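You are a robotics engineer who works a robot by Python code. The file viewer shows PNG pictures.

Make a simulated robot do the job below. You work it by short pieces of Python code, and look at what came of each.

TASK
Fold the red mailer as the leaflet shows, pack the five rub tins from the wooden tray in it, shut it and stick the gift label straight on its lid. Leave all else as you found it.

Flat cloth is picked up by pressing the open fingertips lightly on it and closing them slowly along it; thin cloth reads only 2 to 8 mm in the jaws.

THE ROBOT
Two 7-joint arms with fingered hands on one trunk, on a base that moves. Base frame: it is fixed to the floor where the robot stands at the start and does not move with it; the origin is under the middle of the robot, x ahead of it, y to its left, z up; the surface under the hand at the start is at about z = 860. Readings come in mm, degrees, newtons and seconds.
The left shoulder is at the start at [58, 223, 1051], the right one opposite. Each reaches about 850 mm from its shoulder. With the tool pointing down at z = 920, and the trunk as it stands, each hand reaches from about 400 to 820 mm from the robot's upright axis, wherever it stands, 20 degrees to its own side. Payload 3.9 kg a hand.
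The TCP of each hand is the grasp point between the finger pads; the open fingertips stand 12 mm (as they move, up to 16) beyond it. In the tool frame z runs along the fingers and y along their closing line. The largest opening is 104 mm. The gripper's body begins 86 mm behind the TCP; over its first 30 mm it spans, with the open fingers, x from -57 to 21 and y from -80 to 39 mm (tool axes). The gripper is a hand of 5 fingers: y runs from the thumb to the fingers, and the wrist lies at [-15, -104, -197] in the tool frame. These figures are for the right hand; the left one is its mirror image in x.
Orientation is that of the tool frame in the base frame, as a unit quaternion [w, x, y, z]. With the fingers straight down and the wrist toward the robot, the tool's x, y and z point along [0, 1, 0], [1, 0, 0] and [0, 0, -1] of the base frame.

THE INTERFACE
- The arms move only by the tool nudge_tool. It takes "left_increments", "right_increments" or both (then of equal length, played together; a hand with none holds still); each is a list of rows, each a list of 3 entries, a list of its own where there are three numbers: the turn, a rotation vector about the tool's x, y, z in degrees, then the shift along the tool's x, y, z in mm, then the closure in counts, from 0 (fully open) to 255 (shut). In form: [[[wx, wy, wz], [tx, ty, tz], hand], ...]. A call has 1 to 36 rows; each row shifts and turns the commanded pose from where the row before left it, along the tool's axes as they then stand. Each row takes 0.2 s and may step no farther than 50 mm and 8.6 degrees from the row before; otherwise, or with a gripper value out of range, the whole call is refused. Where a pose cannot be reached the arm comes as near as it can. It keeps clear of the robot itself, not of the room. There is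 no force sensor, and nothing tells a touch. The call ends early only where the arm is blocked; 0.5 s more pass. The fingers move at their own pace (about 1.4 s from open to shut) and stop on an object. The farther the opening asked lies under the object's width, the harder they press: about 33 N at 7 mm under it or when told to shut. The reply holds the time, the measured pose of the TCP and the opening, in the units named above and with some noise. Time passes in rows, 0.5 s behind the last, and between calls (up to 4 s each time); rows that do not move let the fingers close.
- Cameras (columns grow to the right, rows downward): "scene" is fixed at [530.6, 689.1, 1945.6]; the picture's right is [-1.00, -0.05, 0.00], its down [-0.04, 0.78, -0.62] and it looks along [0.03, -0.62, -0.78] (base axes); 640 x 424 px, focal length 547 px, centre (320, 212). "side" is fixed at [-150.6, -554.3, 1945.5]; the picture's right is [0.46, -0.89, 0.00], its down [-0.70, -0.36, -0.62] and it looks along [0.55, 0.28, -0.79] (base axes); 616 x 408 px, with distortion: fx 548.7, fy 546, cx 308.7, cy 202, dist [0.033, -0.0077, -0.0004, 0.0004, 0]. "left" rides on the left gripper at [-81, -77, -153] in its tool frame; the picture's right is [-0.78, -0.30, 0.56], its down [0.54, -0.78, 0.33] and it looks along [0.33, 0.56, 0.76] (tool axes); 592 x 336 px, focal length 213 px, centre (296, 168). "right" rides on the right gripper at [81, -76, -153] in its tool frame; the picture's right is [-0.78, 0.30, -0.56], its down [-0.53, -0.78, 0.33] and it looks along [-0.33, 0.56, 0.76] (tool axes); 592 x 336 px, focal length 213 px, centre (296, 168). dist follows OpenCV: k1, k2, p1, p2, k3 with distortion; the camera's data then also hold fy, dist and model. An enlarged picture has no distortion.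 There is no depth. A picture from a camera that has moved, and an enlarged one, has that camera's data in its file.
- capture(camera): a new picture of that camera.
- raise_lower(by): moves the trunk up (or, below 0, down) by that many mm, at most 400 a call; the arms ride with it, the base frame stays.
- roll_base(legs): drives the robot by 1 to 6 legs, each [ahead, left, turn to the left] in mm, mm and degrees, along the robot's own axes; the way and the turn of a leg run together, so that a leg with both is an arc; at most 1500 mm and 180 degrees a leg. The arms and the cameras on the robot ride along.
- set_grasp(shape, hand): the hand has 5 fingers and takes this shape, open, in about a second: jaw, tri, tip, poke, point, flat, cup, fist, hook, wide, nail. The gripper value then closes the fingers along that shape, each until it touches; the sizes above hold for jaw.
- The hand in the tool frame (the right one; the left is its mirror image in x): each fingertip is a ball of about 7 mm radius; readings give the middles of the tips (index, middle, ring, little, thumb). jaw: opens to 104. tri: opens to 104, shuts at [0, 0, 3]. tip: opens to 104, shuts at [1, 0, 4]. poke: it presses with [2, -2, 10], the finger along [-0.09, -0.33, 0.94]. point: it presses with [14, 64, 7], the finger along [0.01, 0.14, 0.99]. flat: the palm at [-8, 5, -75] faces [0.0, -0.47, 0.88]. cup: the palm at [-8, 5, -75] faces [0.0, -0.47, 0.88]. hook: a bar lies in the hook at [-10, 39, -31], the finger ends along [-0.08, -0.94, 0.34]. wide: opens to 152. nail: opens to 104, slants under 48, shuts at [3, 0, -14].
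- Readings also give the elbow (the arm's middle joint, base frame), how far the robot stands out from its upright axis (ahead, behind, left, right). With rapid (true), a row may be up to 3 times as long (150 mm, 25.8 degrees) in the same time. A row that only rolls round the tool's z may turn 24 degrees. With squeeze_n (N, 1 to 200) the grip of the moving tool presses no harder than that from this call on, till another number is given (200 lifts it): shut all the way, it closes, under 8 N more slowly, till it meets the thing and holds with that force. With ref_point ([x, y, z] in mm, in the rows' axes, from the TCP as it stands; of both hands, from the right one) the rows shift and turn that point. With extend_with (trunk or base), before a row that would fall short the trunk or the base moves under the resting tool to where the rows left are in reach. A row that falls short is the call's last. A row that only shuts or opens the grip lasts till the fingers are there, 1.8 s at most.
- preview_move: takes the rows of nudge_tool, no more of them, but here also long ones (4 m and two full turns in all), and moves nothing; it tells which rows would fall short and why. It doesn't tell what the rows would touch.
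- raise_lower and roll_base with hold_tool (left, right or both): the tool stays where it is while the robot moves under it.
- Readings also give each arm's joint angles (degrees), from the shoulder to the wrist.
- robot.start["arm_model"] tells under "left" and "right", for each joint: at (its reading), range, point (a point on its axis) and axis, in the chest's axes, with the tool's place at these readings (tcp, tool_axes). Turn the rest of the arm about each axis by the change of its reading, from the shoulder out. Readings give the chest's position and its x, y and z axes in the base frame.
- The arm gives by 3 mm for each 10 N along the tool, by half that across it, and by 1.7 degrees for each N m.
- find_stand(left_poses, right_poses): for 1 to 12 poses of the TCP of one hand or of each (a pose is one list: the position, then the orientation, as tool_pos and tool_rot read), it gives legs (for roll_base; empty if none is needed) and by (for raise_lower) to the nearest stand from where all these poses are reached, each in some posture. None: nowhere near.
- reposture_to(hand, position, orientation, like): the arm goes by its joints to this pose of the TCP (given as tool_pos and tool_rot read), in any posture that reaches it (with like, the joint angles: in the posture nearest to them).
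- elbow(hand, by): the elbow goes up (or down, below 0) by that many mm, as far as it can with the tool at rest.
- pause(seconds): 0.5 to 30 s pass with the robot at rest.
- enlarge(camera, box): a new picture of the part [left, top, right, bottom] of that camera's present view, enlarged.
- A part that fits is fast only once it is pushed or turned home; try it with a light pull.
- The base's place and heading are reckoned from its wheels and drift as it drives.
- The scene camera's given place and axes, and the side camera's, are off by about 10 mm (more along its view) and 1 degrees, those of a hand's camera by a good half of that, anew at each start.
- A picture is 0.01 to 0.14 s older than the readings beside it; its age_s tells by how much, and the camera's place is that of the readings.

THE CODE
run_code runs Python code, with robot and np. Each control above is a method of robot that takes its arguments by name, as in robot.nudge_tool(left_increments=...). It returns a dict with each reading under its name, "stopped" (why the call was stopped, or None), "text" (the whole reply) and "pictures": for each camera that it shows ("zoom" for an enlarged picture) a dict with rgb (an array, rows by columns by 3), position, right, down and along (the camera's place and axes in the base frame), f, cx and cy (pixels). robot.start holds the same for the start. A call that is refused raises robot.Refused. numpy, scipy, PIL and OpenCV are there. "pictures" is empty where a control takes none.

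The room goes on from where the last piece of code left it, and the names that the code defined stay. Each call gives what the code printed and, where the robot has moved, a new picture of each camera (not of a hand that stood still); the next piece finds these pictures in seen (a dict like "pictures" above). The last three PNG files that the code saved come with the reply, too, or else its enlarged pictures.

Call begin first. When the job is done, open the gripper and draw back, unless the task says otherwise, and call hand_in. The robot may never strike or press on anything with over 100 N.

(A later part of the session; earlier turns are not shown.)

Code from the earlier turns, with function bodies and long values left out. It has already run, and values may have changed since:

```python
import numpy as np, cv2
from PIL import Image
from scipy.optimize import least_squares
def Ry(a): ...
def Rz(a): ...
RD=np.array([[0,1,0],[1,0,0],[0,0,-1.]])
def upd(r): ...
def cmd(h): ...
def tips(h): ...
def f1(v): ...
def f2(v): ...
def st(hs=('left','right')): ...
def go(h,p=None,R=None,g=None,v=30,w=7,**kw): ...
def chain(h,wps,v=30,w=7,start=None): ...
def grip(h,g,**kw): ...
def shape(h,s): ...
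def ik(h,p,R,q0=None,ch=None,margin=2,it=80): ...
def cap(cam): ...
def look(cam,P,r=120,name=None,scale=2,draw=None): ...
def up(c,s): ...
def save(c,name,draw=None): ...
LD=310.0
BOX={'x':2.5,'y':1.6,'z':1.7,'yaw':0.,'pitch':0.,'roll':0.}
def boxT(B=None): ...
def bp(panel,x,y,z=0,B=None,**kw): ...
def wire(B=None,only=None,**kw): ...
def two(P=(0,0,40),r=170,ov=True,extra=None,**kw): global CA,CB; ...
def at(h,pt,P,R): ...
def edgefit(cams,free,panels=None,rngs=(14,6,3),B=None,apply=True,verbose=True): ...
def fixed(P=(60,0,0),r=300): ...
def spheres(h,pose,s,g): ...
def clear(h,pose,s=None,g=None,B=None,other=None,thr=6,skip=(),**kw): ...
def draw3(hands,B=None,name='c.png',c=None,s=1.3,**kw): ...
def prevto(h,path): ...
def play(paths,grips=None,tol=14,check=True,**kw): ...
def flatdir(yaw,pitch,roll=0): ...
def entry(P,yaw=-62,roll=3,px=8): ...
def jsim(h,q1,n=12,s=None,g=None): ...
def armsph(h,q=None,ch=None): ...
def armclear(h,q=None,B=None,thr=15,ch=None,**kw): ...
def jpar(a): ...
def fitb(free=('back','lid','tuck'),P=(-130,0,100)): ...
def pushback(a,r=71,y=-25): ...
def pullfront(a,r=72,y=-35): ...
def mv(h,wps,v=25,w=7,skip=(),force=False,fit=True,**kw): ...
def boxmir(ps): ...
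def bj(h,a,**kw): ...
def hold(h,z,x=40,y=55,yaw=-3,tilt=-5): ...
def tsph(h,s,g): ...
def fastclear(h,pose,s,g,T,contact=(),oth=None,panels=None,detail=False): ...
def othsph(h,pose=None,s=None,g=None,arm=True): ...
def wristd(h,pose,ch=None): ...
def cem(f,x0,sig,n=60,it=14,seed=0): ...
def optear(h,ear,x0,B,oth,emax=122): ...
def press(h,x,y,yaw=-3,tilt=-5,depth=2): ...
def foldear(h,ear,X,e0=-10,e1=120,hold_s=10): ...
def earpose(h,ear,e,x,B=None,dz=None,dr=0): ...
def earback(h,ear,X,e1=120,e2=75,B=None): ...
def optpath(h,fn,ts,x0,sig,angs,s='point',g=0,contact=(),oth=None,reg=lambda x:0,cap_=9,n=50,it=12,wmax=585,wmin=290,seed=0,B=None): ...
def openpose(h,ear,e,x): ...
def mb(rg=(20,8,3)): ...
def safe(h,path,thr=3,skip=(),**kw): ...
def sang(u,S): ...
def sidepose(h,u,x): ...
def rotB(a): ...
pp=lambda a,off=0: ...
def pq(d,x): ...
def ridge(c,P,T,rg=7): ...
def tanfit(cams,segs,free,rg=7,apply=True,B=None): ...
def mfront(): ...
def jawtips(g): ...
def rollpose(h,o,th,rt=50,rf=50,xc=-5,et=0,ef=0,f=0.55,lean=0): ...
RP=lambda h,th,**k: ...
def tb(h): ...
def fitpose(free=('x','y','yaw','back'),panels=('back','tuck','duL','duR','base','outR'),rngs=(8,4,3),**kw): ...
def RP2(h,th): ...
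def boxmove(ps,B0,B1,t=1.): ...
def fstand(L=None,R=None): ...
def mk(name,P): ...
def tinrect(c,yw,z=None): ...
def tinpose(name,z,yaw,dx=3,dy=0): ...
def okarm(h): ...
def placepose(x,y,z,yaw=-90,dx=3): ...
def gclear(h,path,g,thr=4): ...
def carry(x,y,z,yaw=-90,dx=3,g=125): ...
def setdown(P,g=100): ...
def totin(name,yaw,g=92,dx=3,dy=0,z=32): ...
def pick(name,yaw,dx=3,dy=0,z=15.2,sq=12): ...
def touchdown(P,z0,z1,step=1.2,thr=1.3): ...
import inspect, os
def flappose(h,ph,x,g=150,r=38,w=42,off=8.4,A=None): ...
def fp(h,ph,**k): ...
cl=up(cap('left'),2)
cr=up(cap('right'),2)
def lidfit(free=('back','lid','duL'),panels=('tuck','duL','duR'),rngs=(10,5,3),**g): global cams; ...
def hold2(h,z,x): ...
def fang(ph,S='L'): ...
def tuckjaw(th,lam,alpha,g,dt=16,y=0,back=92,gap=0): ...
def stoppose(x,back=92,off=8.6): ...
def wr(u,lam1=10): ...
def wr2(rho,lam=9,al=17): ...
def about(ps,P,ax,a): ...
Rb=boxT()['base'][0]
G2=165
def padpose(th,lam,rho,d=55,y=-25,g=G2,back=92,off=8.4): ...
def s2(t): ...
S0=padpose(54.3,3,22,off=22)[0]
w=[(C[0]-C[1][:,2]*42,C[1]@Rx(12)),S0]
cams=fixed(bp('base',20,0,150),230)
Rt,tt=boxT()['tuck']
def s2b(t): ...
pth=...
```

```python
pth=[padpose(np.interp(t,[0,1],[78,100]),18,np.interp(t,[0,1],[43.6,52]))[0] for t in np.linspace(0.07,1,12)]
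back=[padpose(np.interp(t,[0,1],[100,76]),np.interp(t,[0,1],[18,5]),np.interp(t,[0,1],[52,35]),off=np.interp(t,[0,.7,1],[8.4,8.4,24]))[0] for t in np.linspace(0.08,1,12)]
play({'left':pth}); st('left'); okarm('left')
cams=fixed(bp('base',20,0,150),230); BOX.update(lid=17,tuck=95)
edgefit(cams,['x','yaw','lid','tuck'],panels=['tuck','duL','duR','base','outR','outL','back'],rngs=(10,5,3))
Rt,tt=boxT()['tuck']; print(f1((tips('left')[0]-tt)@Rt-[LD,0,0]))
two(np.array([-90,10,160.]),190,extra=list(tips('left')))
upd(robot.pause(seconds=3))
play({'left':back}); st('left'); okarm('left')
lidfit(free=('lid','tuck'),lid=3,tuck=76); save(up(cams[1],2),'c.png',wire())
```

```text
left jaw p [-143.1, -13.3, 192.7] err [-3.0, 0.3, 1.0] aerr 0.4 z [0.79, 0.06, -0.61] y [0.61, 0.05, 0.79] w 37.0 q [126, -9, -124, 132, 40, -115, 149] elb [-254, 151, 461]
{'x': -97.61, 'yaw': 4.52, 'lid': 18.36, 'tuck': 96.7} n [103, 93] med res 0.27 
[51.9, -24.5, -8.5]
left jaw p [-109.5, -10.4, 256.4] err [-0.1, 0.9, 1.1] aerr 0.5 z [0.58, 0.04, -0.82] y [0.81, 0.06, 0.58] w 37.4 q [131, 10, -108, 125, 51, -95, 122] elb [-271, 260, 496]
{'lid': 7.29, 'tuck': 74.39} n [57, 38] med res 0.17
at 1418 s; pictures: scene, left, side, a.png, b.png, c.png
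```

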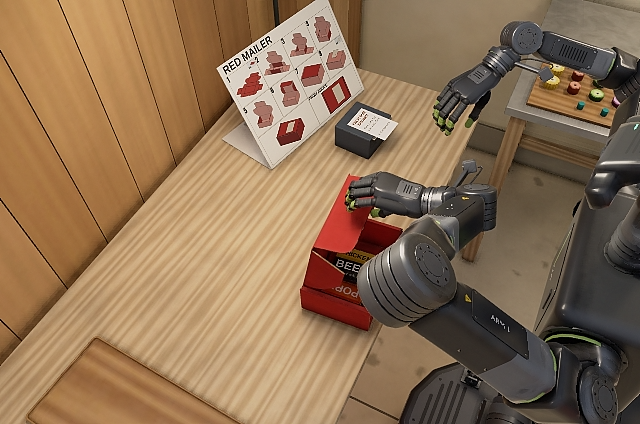

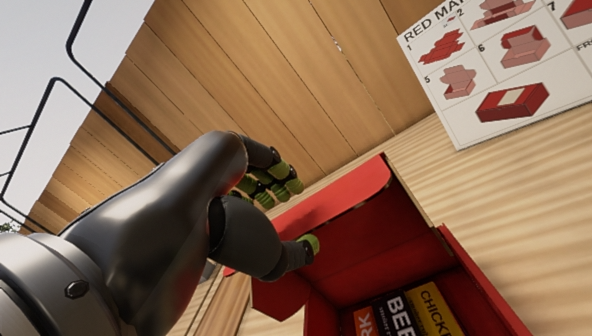

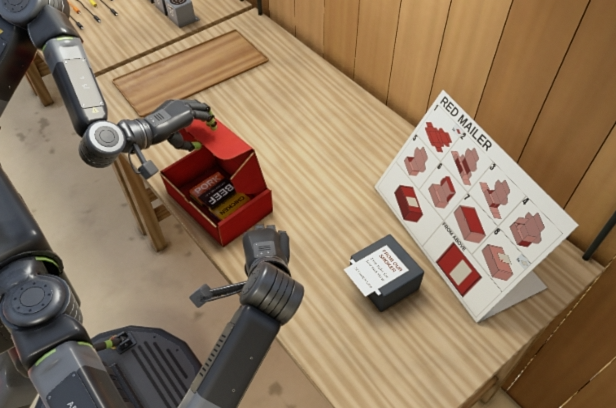

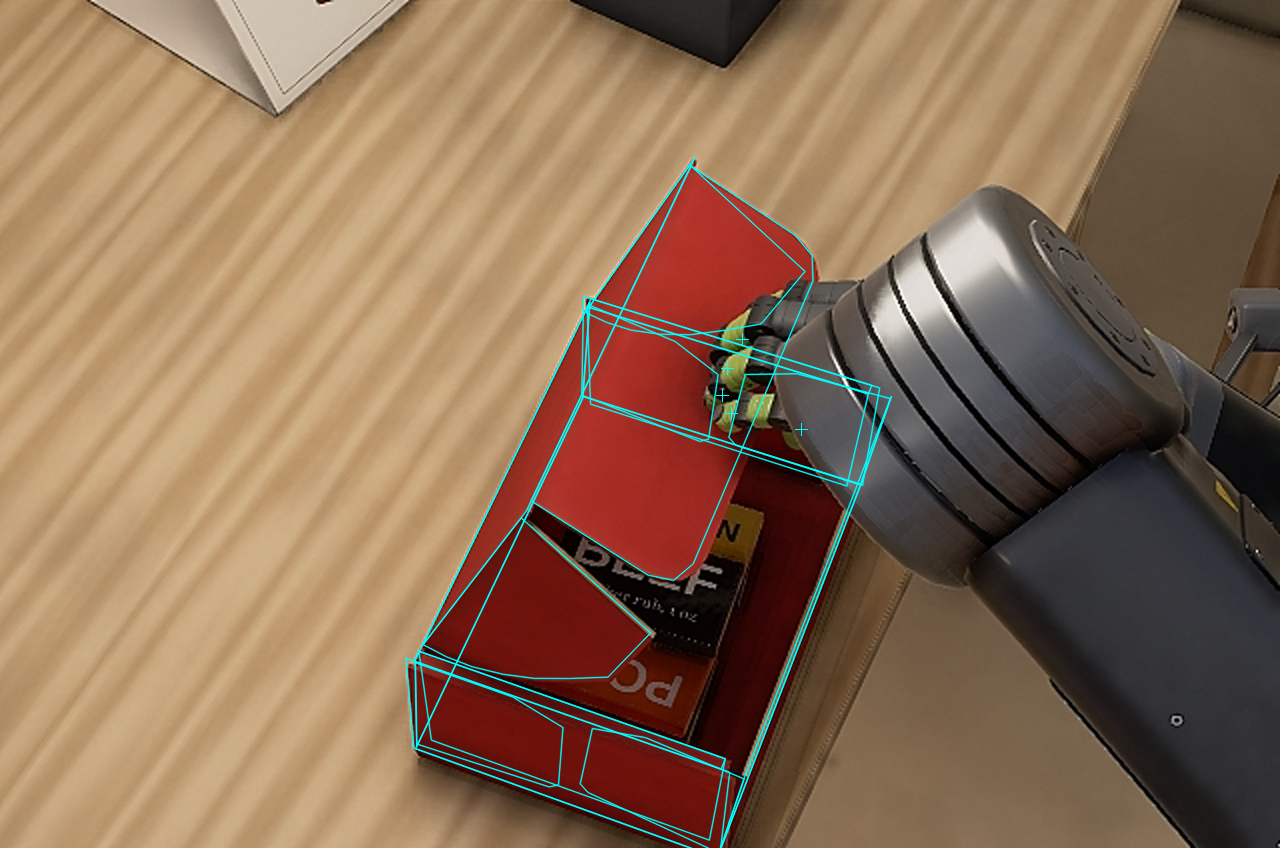

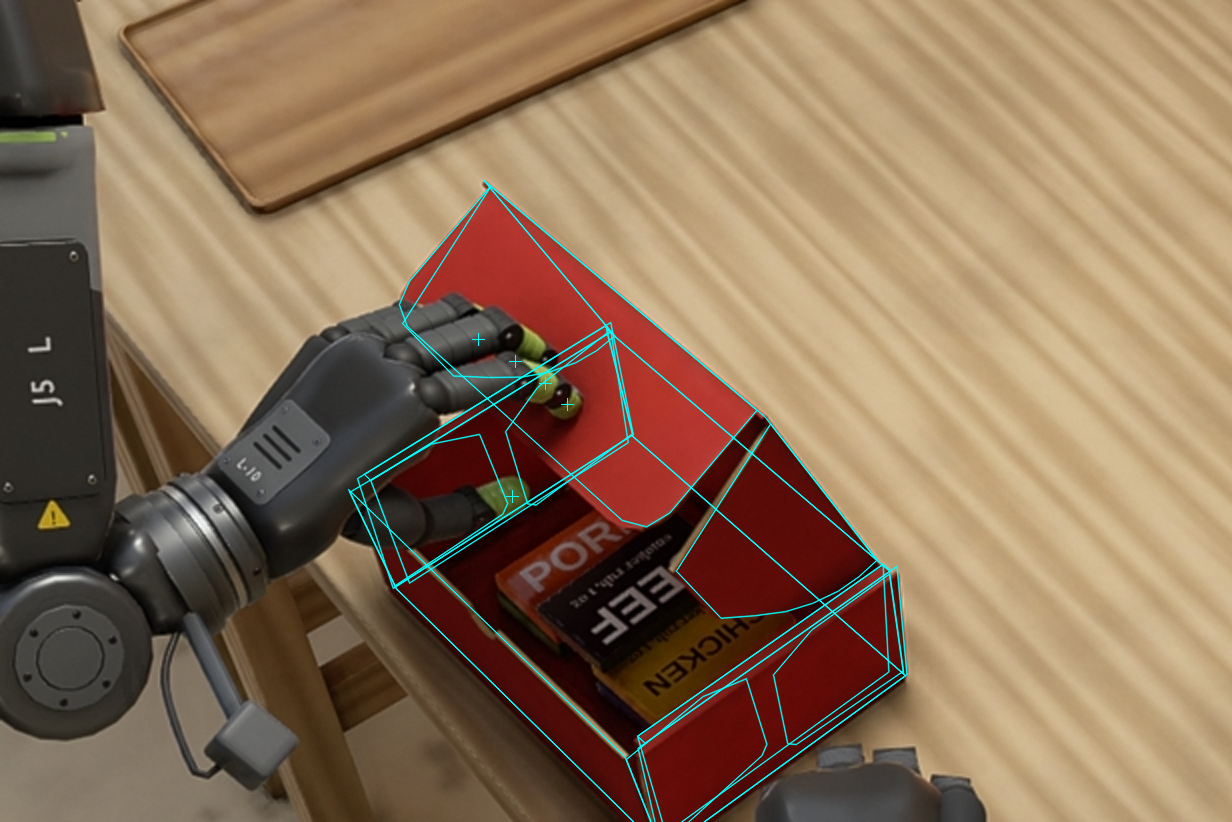

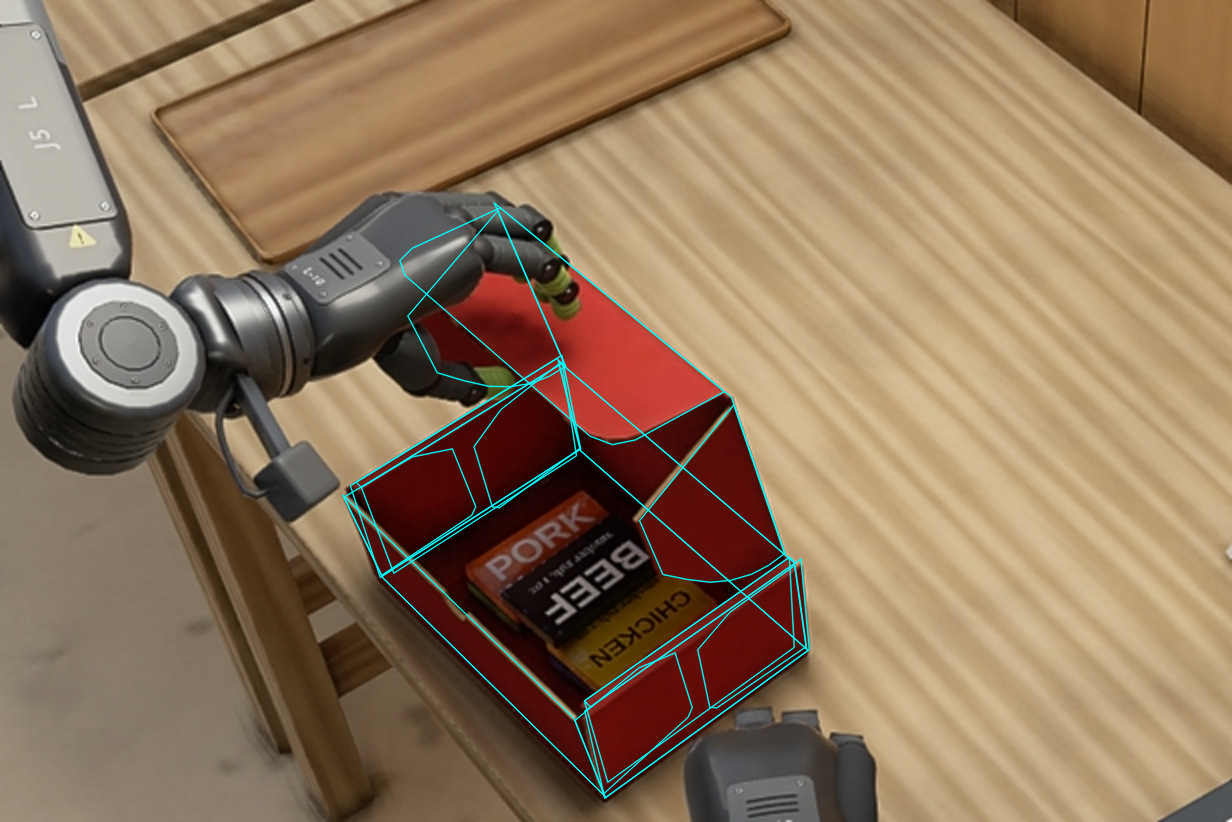

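```python
C=cmd('left'); mv('left',[(C[0]+[-5,0,45],Rz(BOX['yaw'])@Ry(-15)@RD),(np.array([-90,10,320.]),Rz(BOX['yaw'])@RD)],v=15,w=6); st('left'); okarm('left')
fitpose(free=('x','y','yaw','lid','tuck','duL','duR'),panels=('back','tuck','duL','duR','base','outR','outL'),rngs=(6,3,3)); mfront()
G3=100
def thpose(th,lam,rho,d=45,y=0,g=G3,back=92,off=8.4):
    A=dict(back=back,lid=lam-(back-90),tuck=th)
    R=Rz(BOX['yaw'])@Ry(-rho)@RD
    return at('left',jawtips(g)[1],bp('tuck',LD+d,y,-off,**A),R),A
for th,lam,rho in [(74,9,-30),(74,9,-20),(88,20,-15),(92,35,-10),(100,50,5),(104,58,18),(104,62,20),(102,68,24),(100,72,26)]:
    ps,A=thpose(th,lam,rho); q,e=ik('left',*ps)
    tipx=bp('tuck',384,0,**A); Rf,tf=boxT()['front']
    print(th,lam,rho,'wd',round(wristd('left',ps)),f1(q),round(e,1),'tip in front frame',f1((tipx-tf)@Rf+[160,0,0]),clear('left',ps,'jaw',G3,thr=12,**A))
sw=[spheres('left',thpose(*a)[0],'jaw',G3) for a in [(92,35,-10),(104,62,20),(100,72,26)]]
oth=(np.vstack([s[0][::2] for s in sw]),np.concatenate([s[1][::2] for s in sw]))
XS=optpath('right',lambda t,x:stoppose(x),[30,60,88],[68,-30,100,0,0],[4,15,15,12,10],lambda t:{'lid':t,'tuck':95},contact=[('back',['i3','i2'])],oth=oth,cap_=7,n=60,it=14,wmax=570,
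   reg=lambda x:0.08*abs(x[1])+0.5*max(0,x[0]-72)+0.3*max(0,60-x[0])+max(0,-clear('right',stoppose(x),'point',0,thr=3,lid=60).get('back:i2',3)+1.5))
PS=stoppose(XS); q,e=ik('right',*PS); print(f1(q),e,wristd('right',PS),armclear('right',q,thr=40,lid=30),clear('right',PS,'point',0,thr=14,lid=30),f2(PS[1][:,2]),f2(PS[1][:,1]))
draw3([('left',thpose(104,62,20)[0],'jaw',G3),('right',PS,'point',0)],c=(-100,0,150),s=1.3,**thpose(104,62,20)[1])
```

```text
left jaw p [-90.1, 10.0, 318.9] err [-0.0, 0.0, -0.8] aerr 0.2 z [0.0, 0.0, -1.0] y [1.0, 0.08, 0.0] w 37.4 q [130, 19, -94, 96, 89, -88, 81] elb [-277, 309, 485]
{'x': -98.04, 'y': 8.62, 'yaw': 4.51, 'lid': 7.18, 'tuck': 76.18, 'duL': 87.3, 'duR': 94.36} n [87, 116] med res 0.36 
{'front': 85.3} [48] res 0.11
74 9 -30 wd 543 [114.6, 11.9, -96.5, 68.6, 104.3, -92.6, 60.8] 0.1 tip in front frame [-152.0, 0.0, 72.8] {'lid:i3': 9.5, 'lid:m3': 9.3, 'tuck:t3': -1.2}
74 9 -20 wd 514 [117.3, 14.9, -97.1, 78.4, 97.5, -87.7, 67.3] 0.0 tip in front frame [-152.0, 0.0, 72.8] {'tuck:t3': -1.0}
88 20 -15 wd 466 [117.7, 18.2, -98.2, 92.2, 91.9, -84.3, 78.0] 0.0 tip in front frame [-115.0, -0.0, 45.0] {'lid:i3': 9.1, 'lid:m3': 8.9, 'lid:r3': 11.9, 'tuck:t3': -1.3}
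92 35 -10 wd 418 [117.8, 19.7, -100.4, 104.5, 85.1, -81.9, 89.6] 0.0 tip in front frame [-77.4, -0.0, 18.5] {'lid:i2': 6.8, 'lid:i3': -0.3, 'lid:m3': -0.6, 'lid:r3': 3.0, 'tuck:t2': 10.9, 'tuck:t3': -1.4}
100 50 5 wd 353 [119.5, 17.4, -107.2, 119.4, 67.1, -82.0, 109.9] 0.0 tip in front frame [-32.2, -0.0, 8.1] {'lid:i2': 6.3, 'lid:i3': -0.8, 'lid:m2': 11.9, 'lid:m3': -1.1, 'lid:r3': 2.5, 'tuck:t2': 8.9, 'tuck:t3': -1.5}
104 58 18 wd 318 [119.6, 12.0, -113.1, 127.1, 52.7, -89.3, 124.9] 0.0 tip in front frame [-8.9, 0.0, 8.0] {'lid:i2': 9.9, 'lid:i3': 3.9, 'lid:m3': 3.7, 'lid:r3': 6.9, 'tuck:t2': 9.2, 'tuck:t3': -1.5}
104 62 20 wd 312 [118.5, 10.4, -114.7, 128.2, 49.7, -91.4, 128.0] 0.0 tip in front frame [1.5, -0.0, 6.9] {'lid:i2': 8.5, 'lid:i3': 2.1, 'lid:m3': 1.9, 'lid:r3': 5.2, 'tuck:t2': 8.7, 'tuck:t3': -1.5}
102 68 24 wd 305 [116.7, 7.2, -117.8, 129.8, 44.9, -95.7, 133.4] 0.2 tip in front frame [16.5, 0.0, 4.1] {'front:t3': 6.6, 'lid:i2': 7.0, 'lid:i3': 0.2, 'lid:m3': -0.1, 'lid:r3': 3.4, 'tuck:t2': 8.7, 'tuck:t3': -1.5}
100 72 26 wd 303 [115.4, 5.3, -119.7, 130.2, 42.3, -98.1, 136.2] 0.0 tip in front frame [26.6, -0.0, 2.3] {'front:t3': -3.8, 'lid:i2': 5.5, 'lid:i3': -1.8, 'lid:m2': 10.9, 'lid:m3': -2.0, 'lid:r3': 1.5, 'tuck:t2': 8.7, 'tuck:t3': -1.5}
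[67.2, 0.9, 85.1, 11.9, 3.2] ([(1.8, 'lid:i2'), (2.1, 'lid:i2'), (2.5, 'lid:i2')], 0.0)
[88.4, 15.6, -80.9, 58.7, 102.7, -79.4, -47.1] 0.08651946747441831 569.1356215488196 {} {'back:i2': 1.1, 'back:i3': -0.3, 'back:t3': 8.7, 'lid:i1': 12.6, 'lid:i2': 1.8, 'lid:i3': 2.6, 'lid:t2': 1.9, 'lid:t3': 2.7} [-0.06, -0.21, -0.98] [0.01, 0.98, -0.21]
at 1420 s; pictures: scene, left, side, c.png
```

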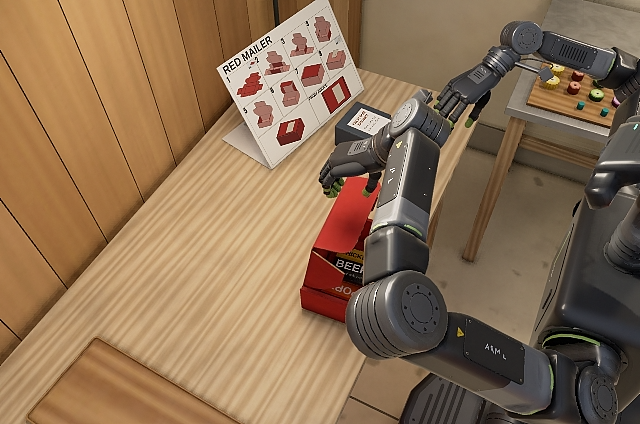

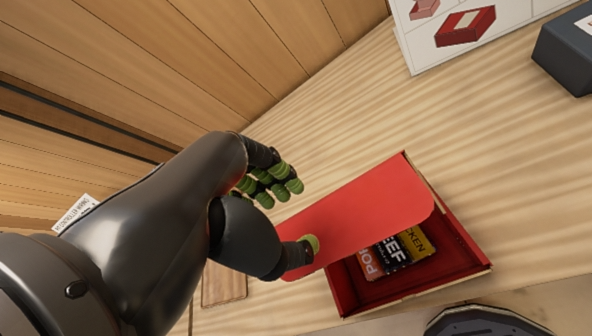

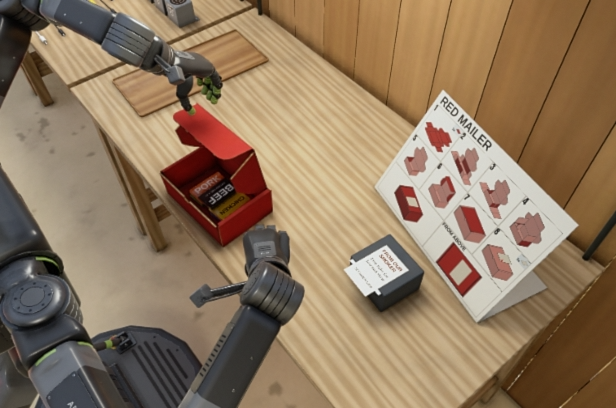

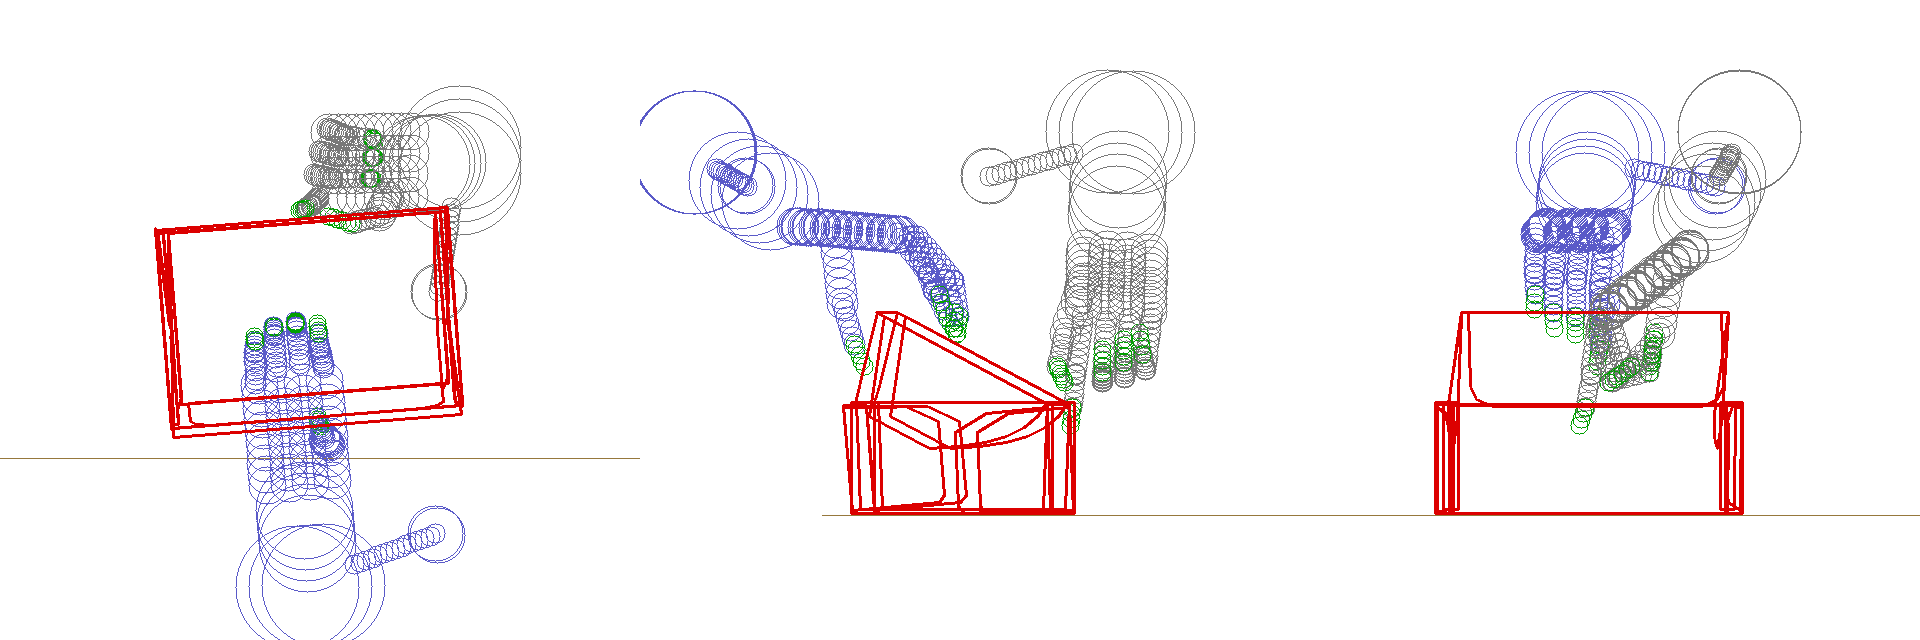

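```python
G3=70
grip('left',G3)
def tp3(th,lam,rho,**k): return thpose(th,lam,rho,g=G3,**k)
def seg(a,b,n,**k): return [tp3(*(np.array(a,float)+(np.array(b,float)-a)*t),**k)[0] for t in np.linspace(0,1,n+1)[1:]]
def state(g=None,free=('x','yaw','lid','tuck'),rngs=(10,5,3),pic=True,r=170):
    global cams
    cams=fixed(bp('base',0,0,120),220); BOX.update(g or {})
    edgefit(cams,list(free),panels=['tuck','duL','duR','base','outR','outL','back','lid'],rngs=rngs)
    T=boxT(); Rt,tt=T['tuck']; Rl,tl=T['lid']; Rf,tf=T['front']
    print('thumb on tuck',f1((tips('left')[4]-tt)@Rt-[LD,0,0]),'index on lid',f1((tips('left')[0]-tl)@Rl-[LD,0,0]),'tuck tip vs front top',f1((bp('tuck',384,0)-tf)@Rf+[160,0,0]))
    if pic: two(np.array([-100,10,120.]),r,extra=list(tips('left')))
A0=(76.2,9.2,-33)
mv('left',[tp3(*A0,off=25)[0]],v=15,w=6); st('left'); okarm('left')
go('left',*tp3(*A0)[0],v=4)
play({'left':seg(A0,(84,12,-32),4)+seg((84,12,-32),(90,22,-24),8)}); st('left')
state(dict(lid=20,tuck=89))
```

```text
left jaw p [-50.7, 12.3, 237.8] err [0.8, 0.0, -0.7] aerr 0.1 z [-0.54, -0.04, -0.84] y [0.84, 0.06, -0.54] w 76.1 q [114, 10, -95, 63, 105, -96, 58] elb [-227, 258, 413]
left jaw p [-83.0, 8.6, 201.2] err [-0.4, -1.2, 2.5] aerr 0.2 z [-0.41, -0.03, -0.91] y [0.91, 0.07, -0.41] w 76.5 q [116, 17, -98, 85, 99, -86, 72] elb [-235, 299, 412]
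{'x': -97.67, 'yaw': 4.5, 'lid': 20.63, 'tuck': 85.75} n [79, 149] med res 0.26 
thumb on tuck [44.7, -1.5, -8.6] index on lid [-56.0, -7.3, -17.6] tuck tip vs front top [-112.6, -0.0, 38.5]
at 1428 s; pictures: scene, left, side, a.png, b.png
```

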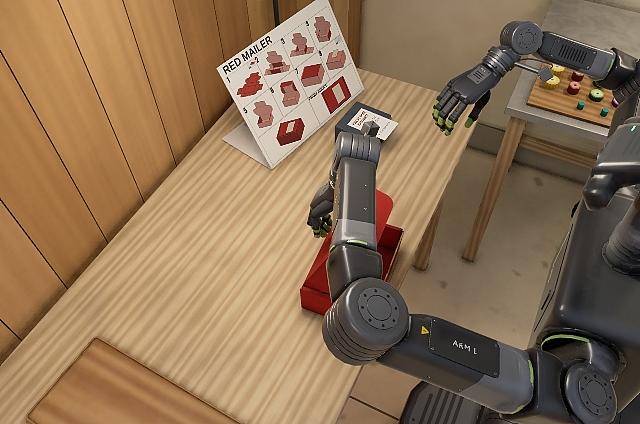

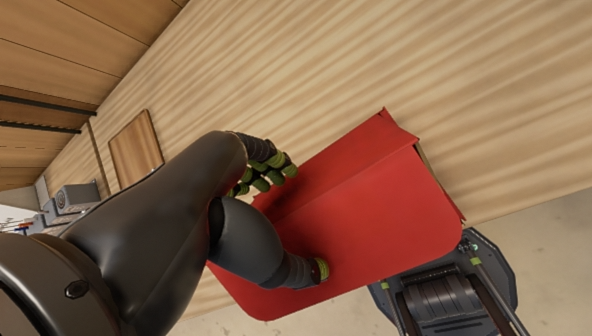

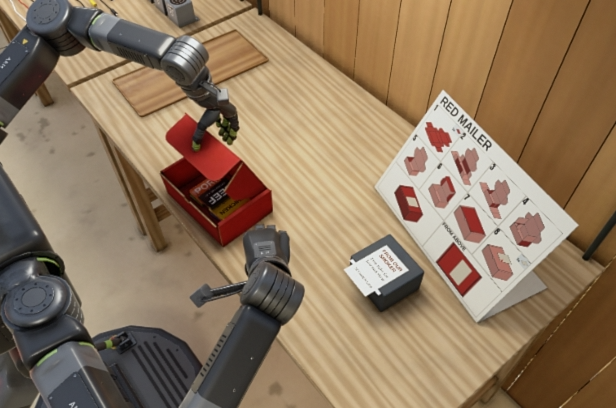

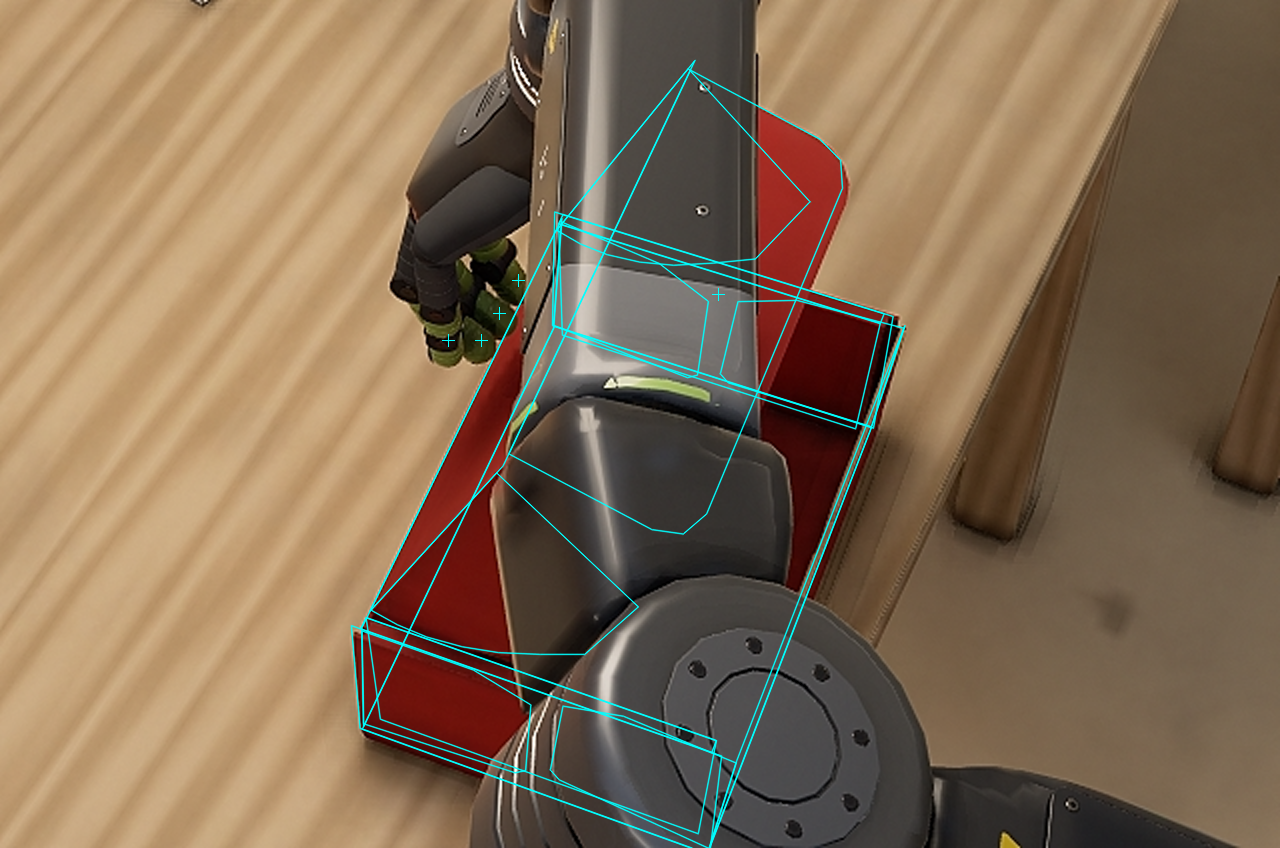

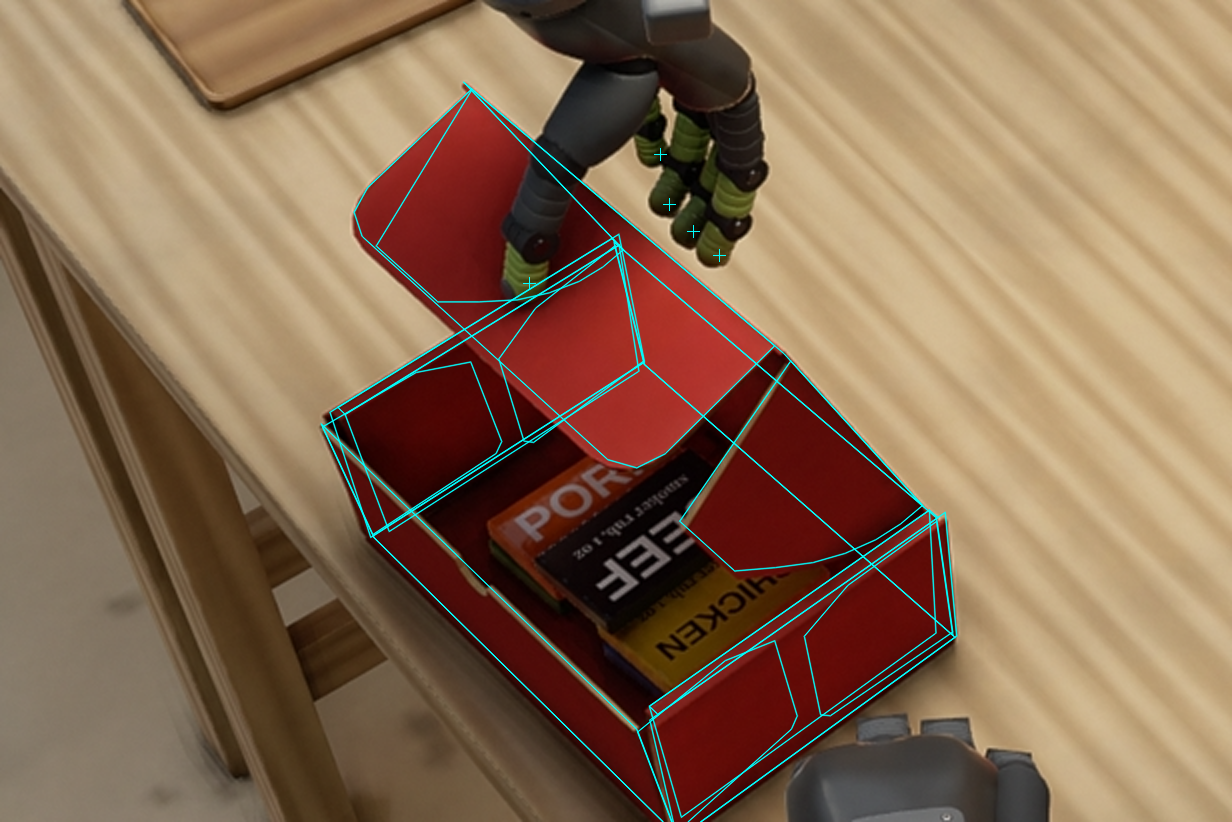

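```python
shape('right','point')
play({'left':seg((90,22,-24),(92,38,-6),12)}); st('left')
state(dict(lid=36,tuck=88),pic=False)
PS=stoppose(XS,off=9.5); PSa=(PS[0]+Rb[:,0]*10+[0,0,70],PS[1]); PSb=(PS[0]+[-10,-170,130],PS[1])
pth=chain('right',[PSb,PSa,(PS[0]+Rb[:,0]*8,PS[1]),PS],v=30,w=7); print(prevto('right',pth)); print(safe('right',chain('right',[PSb,PSa,(PS[0]+Rb[:,0]*8,PS[1])],v=8,w=4),thr=8))
mv('right',[PSb,PSa],v=30); st('right'); okarm('right')
two(np.array([-50,0,120.]),170,extra=list(tips('right')))
```

```text
left jaw p [-109.7, 7.0, 181.4] err [0.6, -0.7, 3.0] aerr 0.2 z [-0.11, -0.01, -0.99] y [0.99, 0.08, -0.11] w 75.2 q [119, 20, -102, 108, 82, -81, 93] elb [-246, 316, 427]
{'x': -97.73, 'yaw': 4.51, 'lid': 38.94, 'tuck': 98.9} n [73, 97] med res 0.34 
thumb on tuck [33.5, -0.9, -16.6] index on lid [-57.1, -7.1, -25.4] tuck tip vs front top [-56.0, -0.0, 15.9]
every row is in reach
{}
right point p [8.4, -42.6, 150.5] err [-0.0, 1.4, -0.9] aerr 0.3 z [-0.06, -0.2, -0.98] y [0.0, 0.98, -0.2] w 95.9 q [96, 13, -79, 53, 106, -86, -47] elb [-211, -281, 312]
at 1438 s; pictures: scene, right, left, side, a.png, b.png
```

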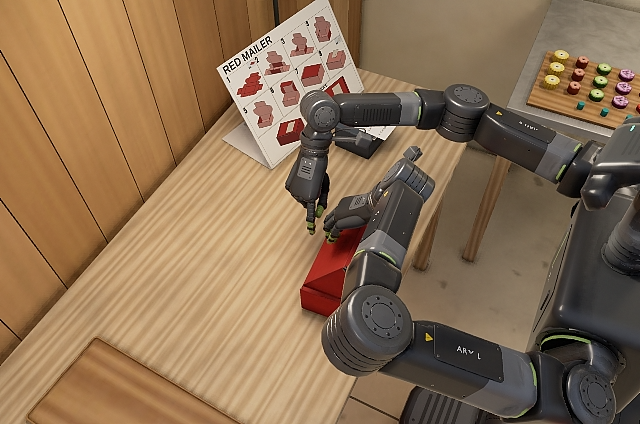

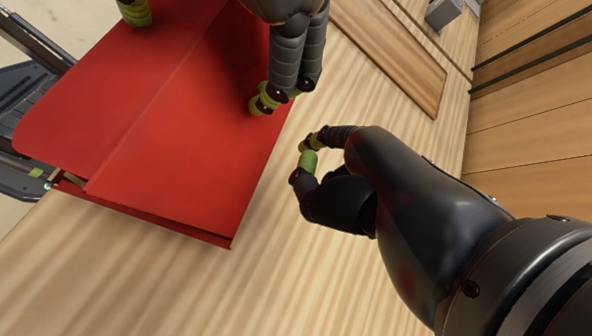

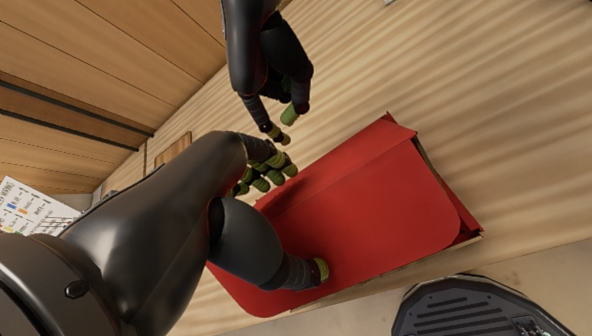

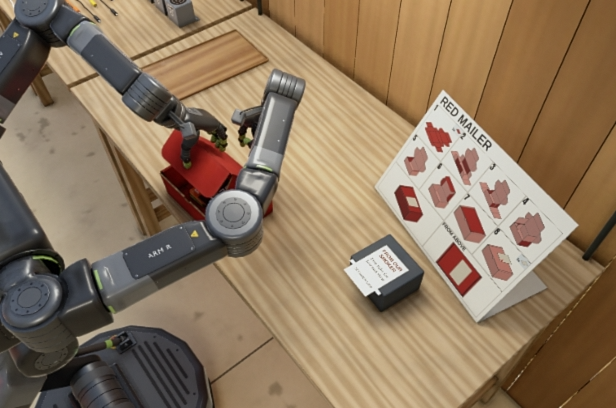

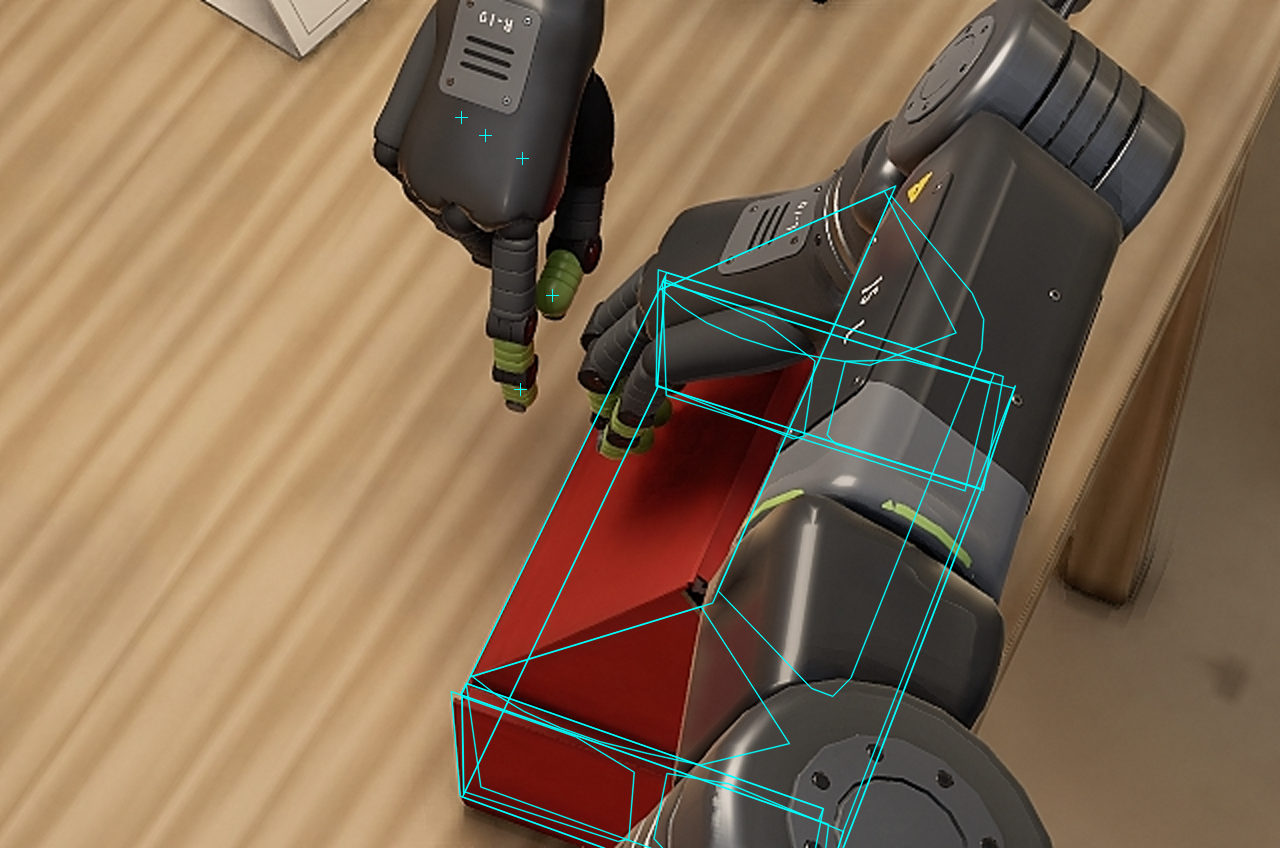

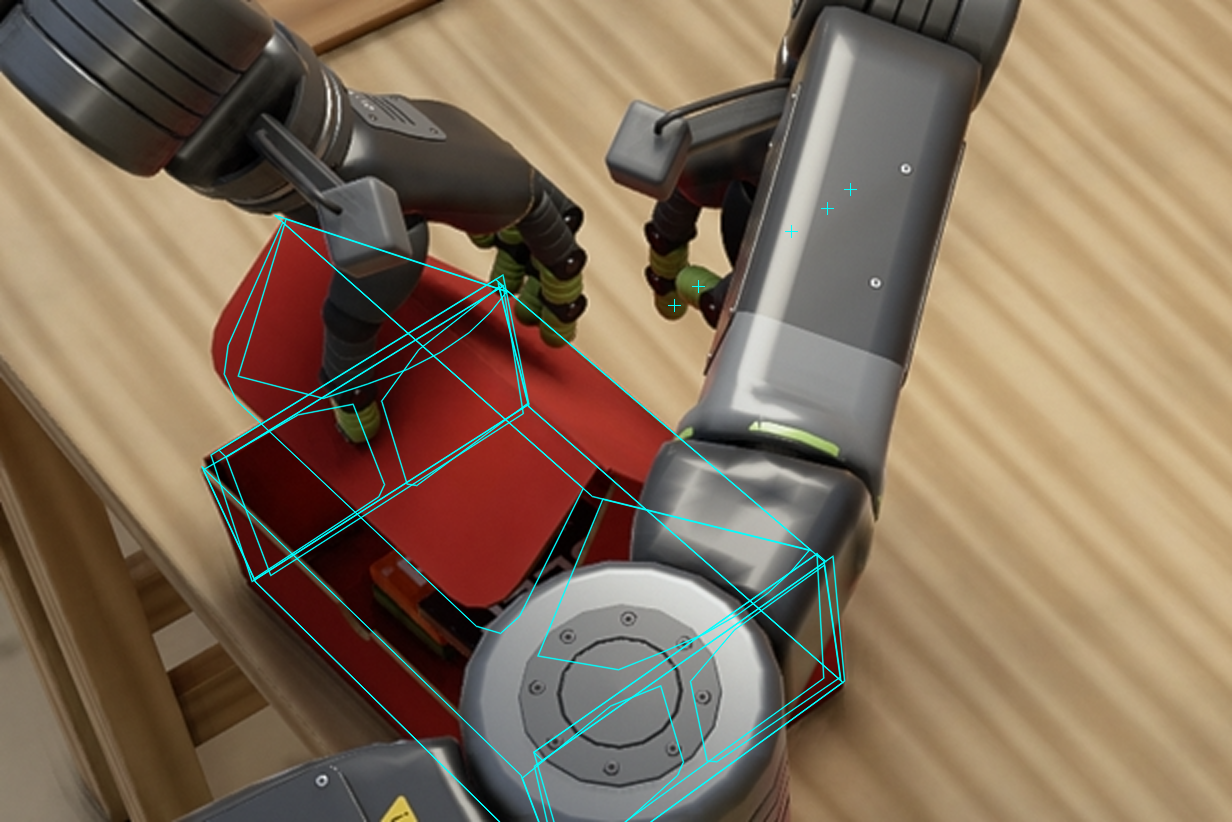

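```python
def fromthumb(d=44.7,off=8.6):
    P=tips('left')[4]
    def res(x):
        R,t=boxT(dict(BOX,lid=x[0],tuck=x[1]))['tuck']; v=(P-t)@R; return [v[0]-LD-d,v[2]+off]
    x=least_squares(res,[BOX['lid'],90]).x; BOX.update(lid=float(x[0]),tuck=float(x[1])); print('lid %.1f tuck %.1f'%tuple(x))
def hands(only=('lid','tuck','front','duR','duL','outR','spR','back'),name='c.png'):
    global cl,cr
    cl=up(cap('left'),2); cr=up(cap('right'),2); save(cl,'l.png',wire(only=only)); save(cr,'r.png',wire(only=only))
    Image.fromarray(np.vstack([np.array(Image.open('l.png')),np.array(Image.open('r.png'))])).save(name); os.remove('l.png'); os.remove('r.png')
BOX.update(x=-97.8,yaw=4.5); fromthumb()
mv('right',[(PS[0]+Rb[:,0]*8,PS[1])],v=12); go('right',*PS,v=3); st('right'); okarm('right')
hands()
```

```text
lid 36.4 tuck 90.2
right point p [-1.2, -45.1, 82.6] err [0.2, 0.1, 0.8] aerr 0.4 z [-0.06, -0.2, -0.98] y [0.01, 0.98, -0.2] w 95.9 q [89, 16, -82, 60, 103, -79, -47] elb [-212, -300, 276]
at 1441 s; pictures: scene, right, side, c.png
```

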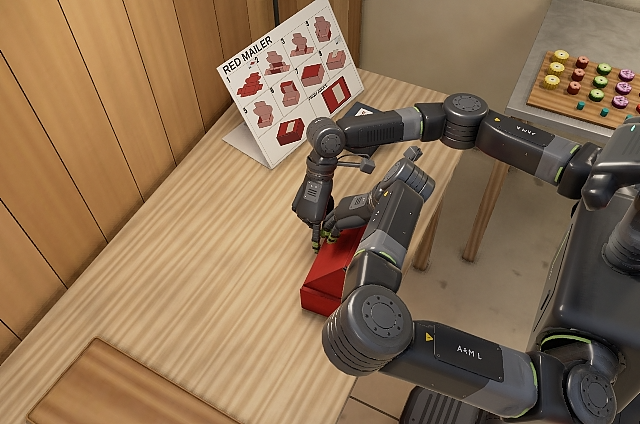

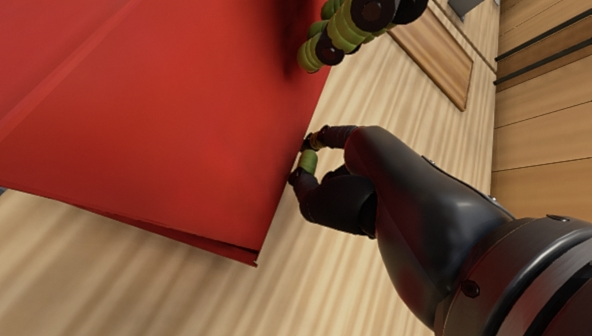

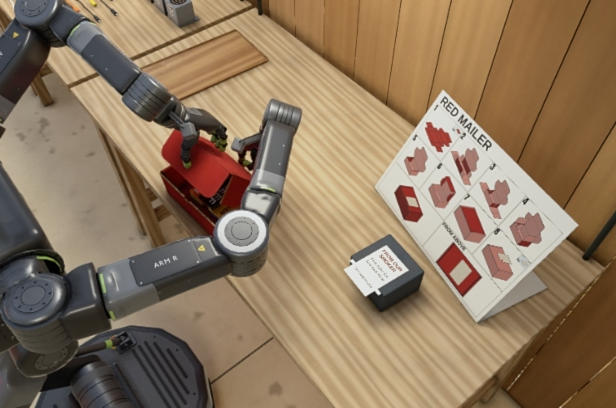

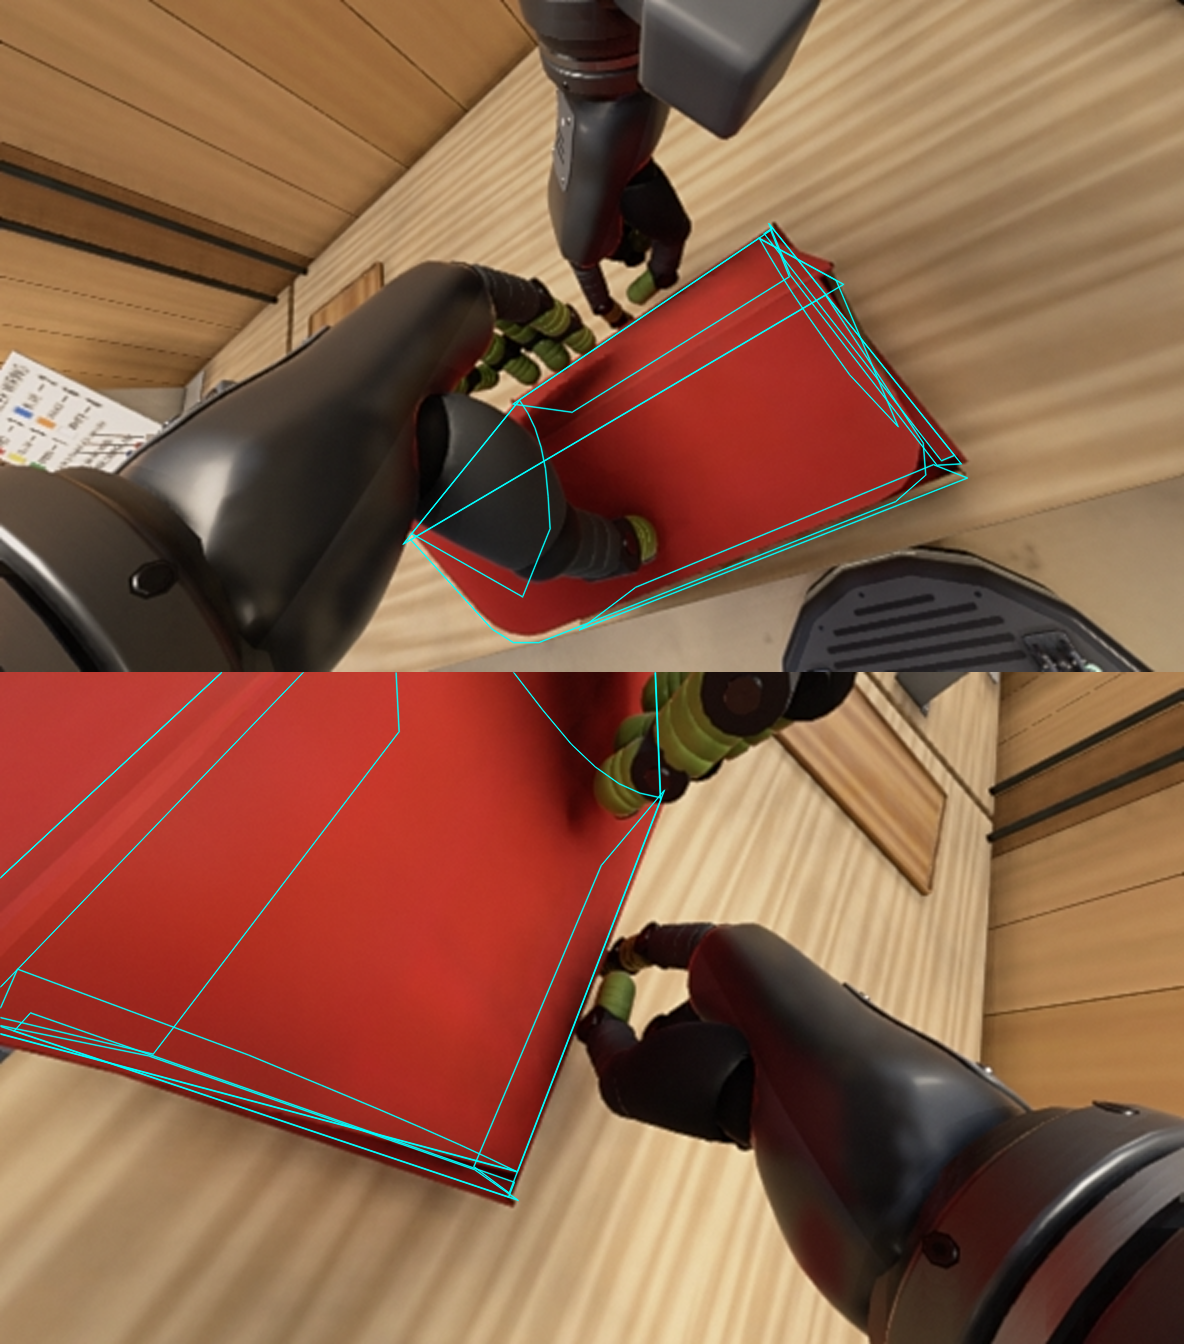

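```python
play({'left':seg((92,38,-6),(105,48,6),10)+seg((105,48,6),(107,56,16),7)}); st(); okarm('left')
fromthumb(48)
Rf,tf=boxT()['front']; print('tip',f1((bp('tuck',384,0)-tf)@Rf+[160,0,0]))
hands(); 
CB=look('side',bp('front',-160,0),130,'b.png'); save(CB,'a.png',wire(only=('lid','tuck','front','duR','outR')))
```

```text
left jaw p [-126.1, 8.4, 144.1] err [-0.1, 2.0, 0.6] aerr 0.3 z [0.27, 0.02, -0.96] y [0.96, 0.08, 0.27] w 76.8 q [118, 14, -111, 125, 54, -88, 120] elb [-238, 284, 427]
right point p [-1.2, -45.1, 82.7] err [0.2, 0.1, 0.9] aerr 0.3 z [-0.06, -0.2, -0.98] y [0.01, 0.98, -0.2] w 95.9 q [89, 16, -82, 60, 103, -79, -47] elb [-215, -299, 280]
lid 52.9 tuck 106.4
tip [-15.6, 0.0, 12.2]
at 1445 s; pictures: scene, left, side, c.png, b.png, a.png
```

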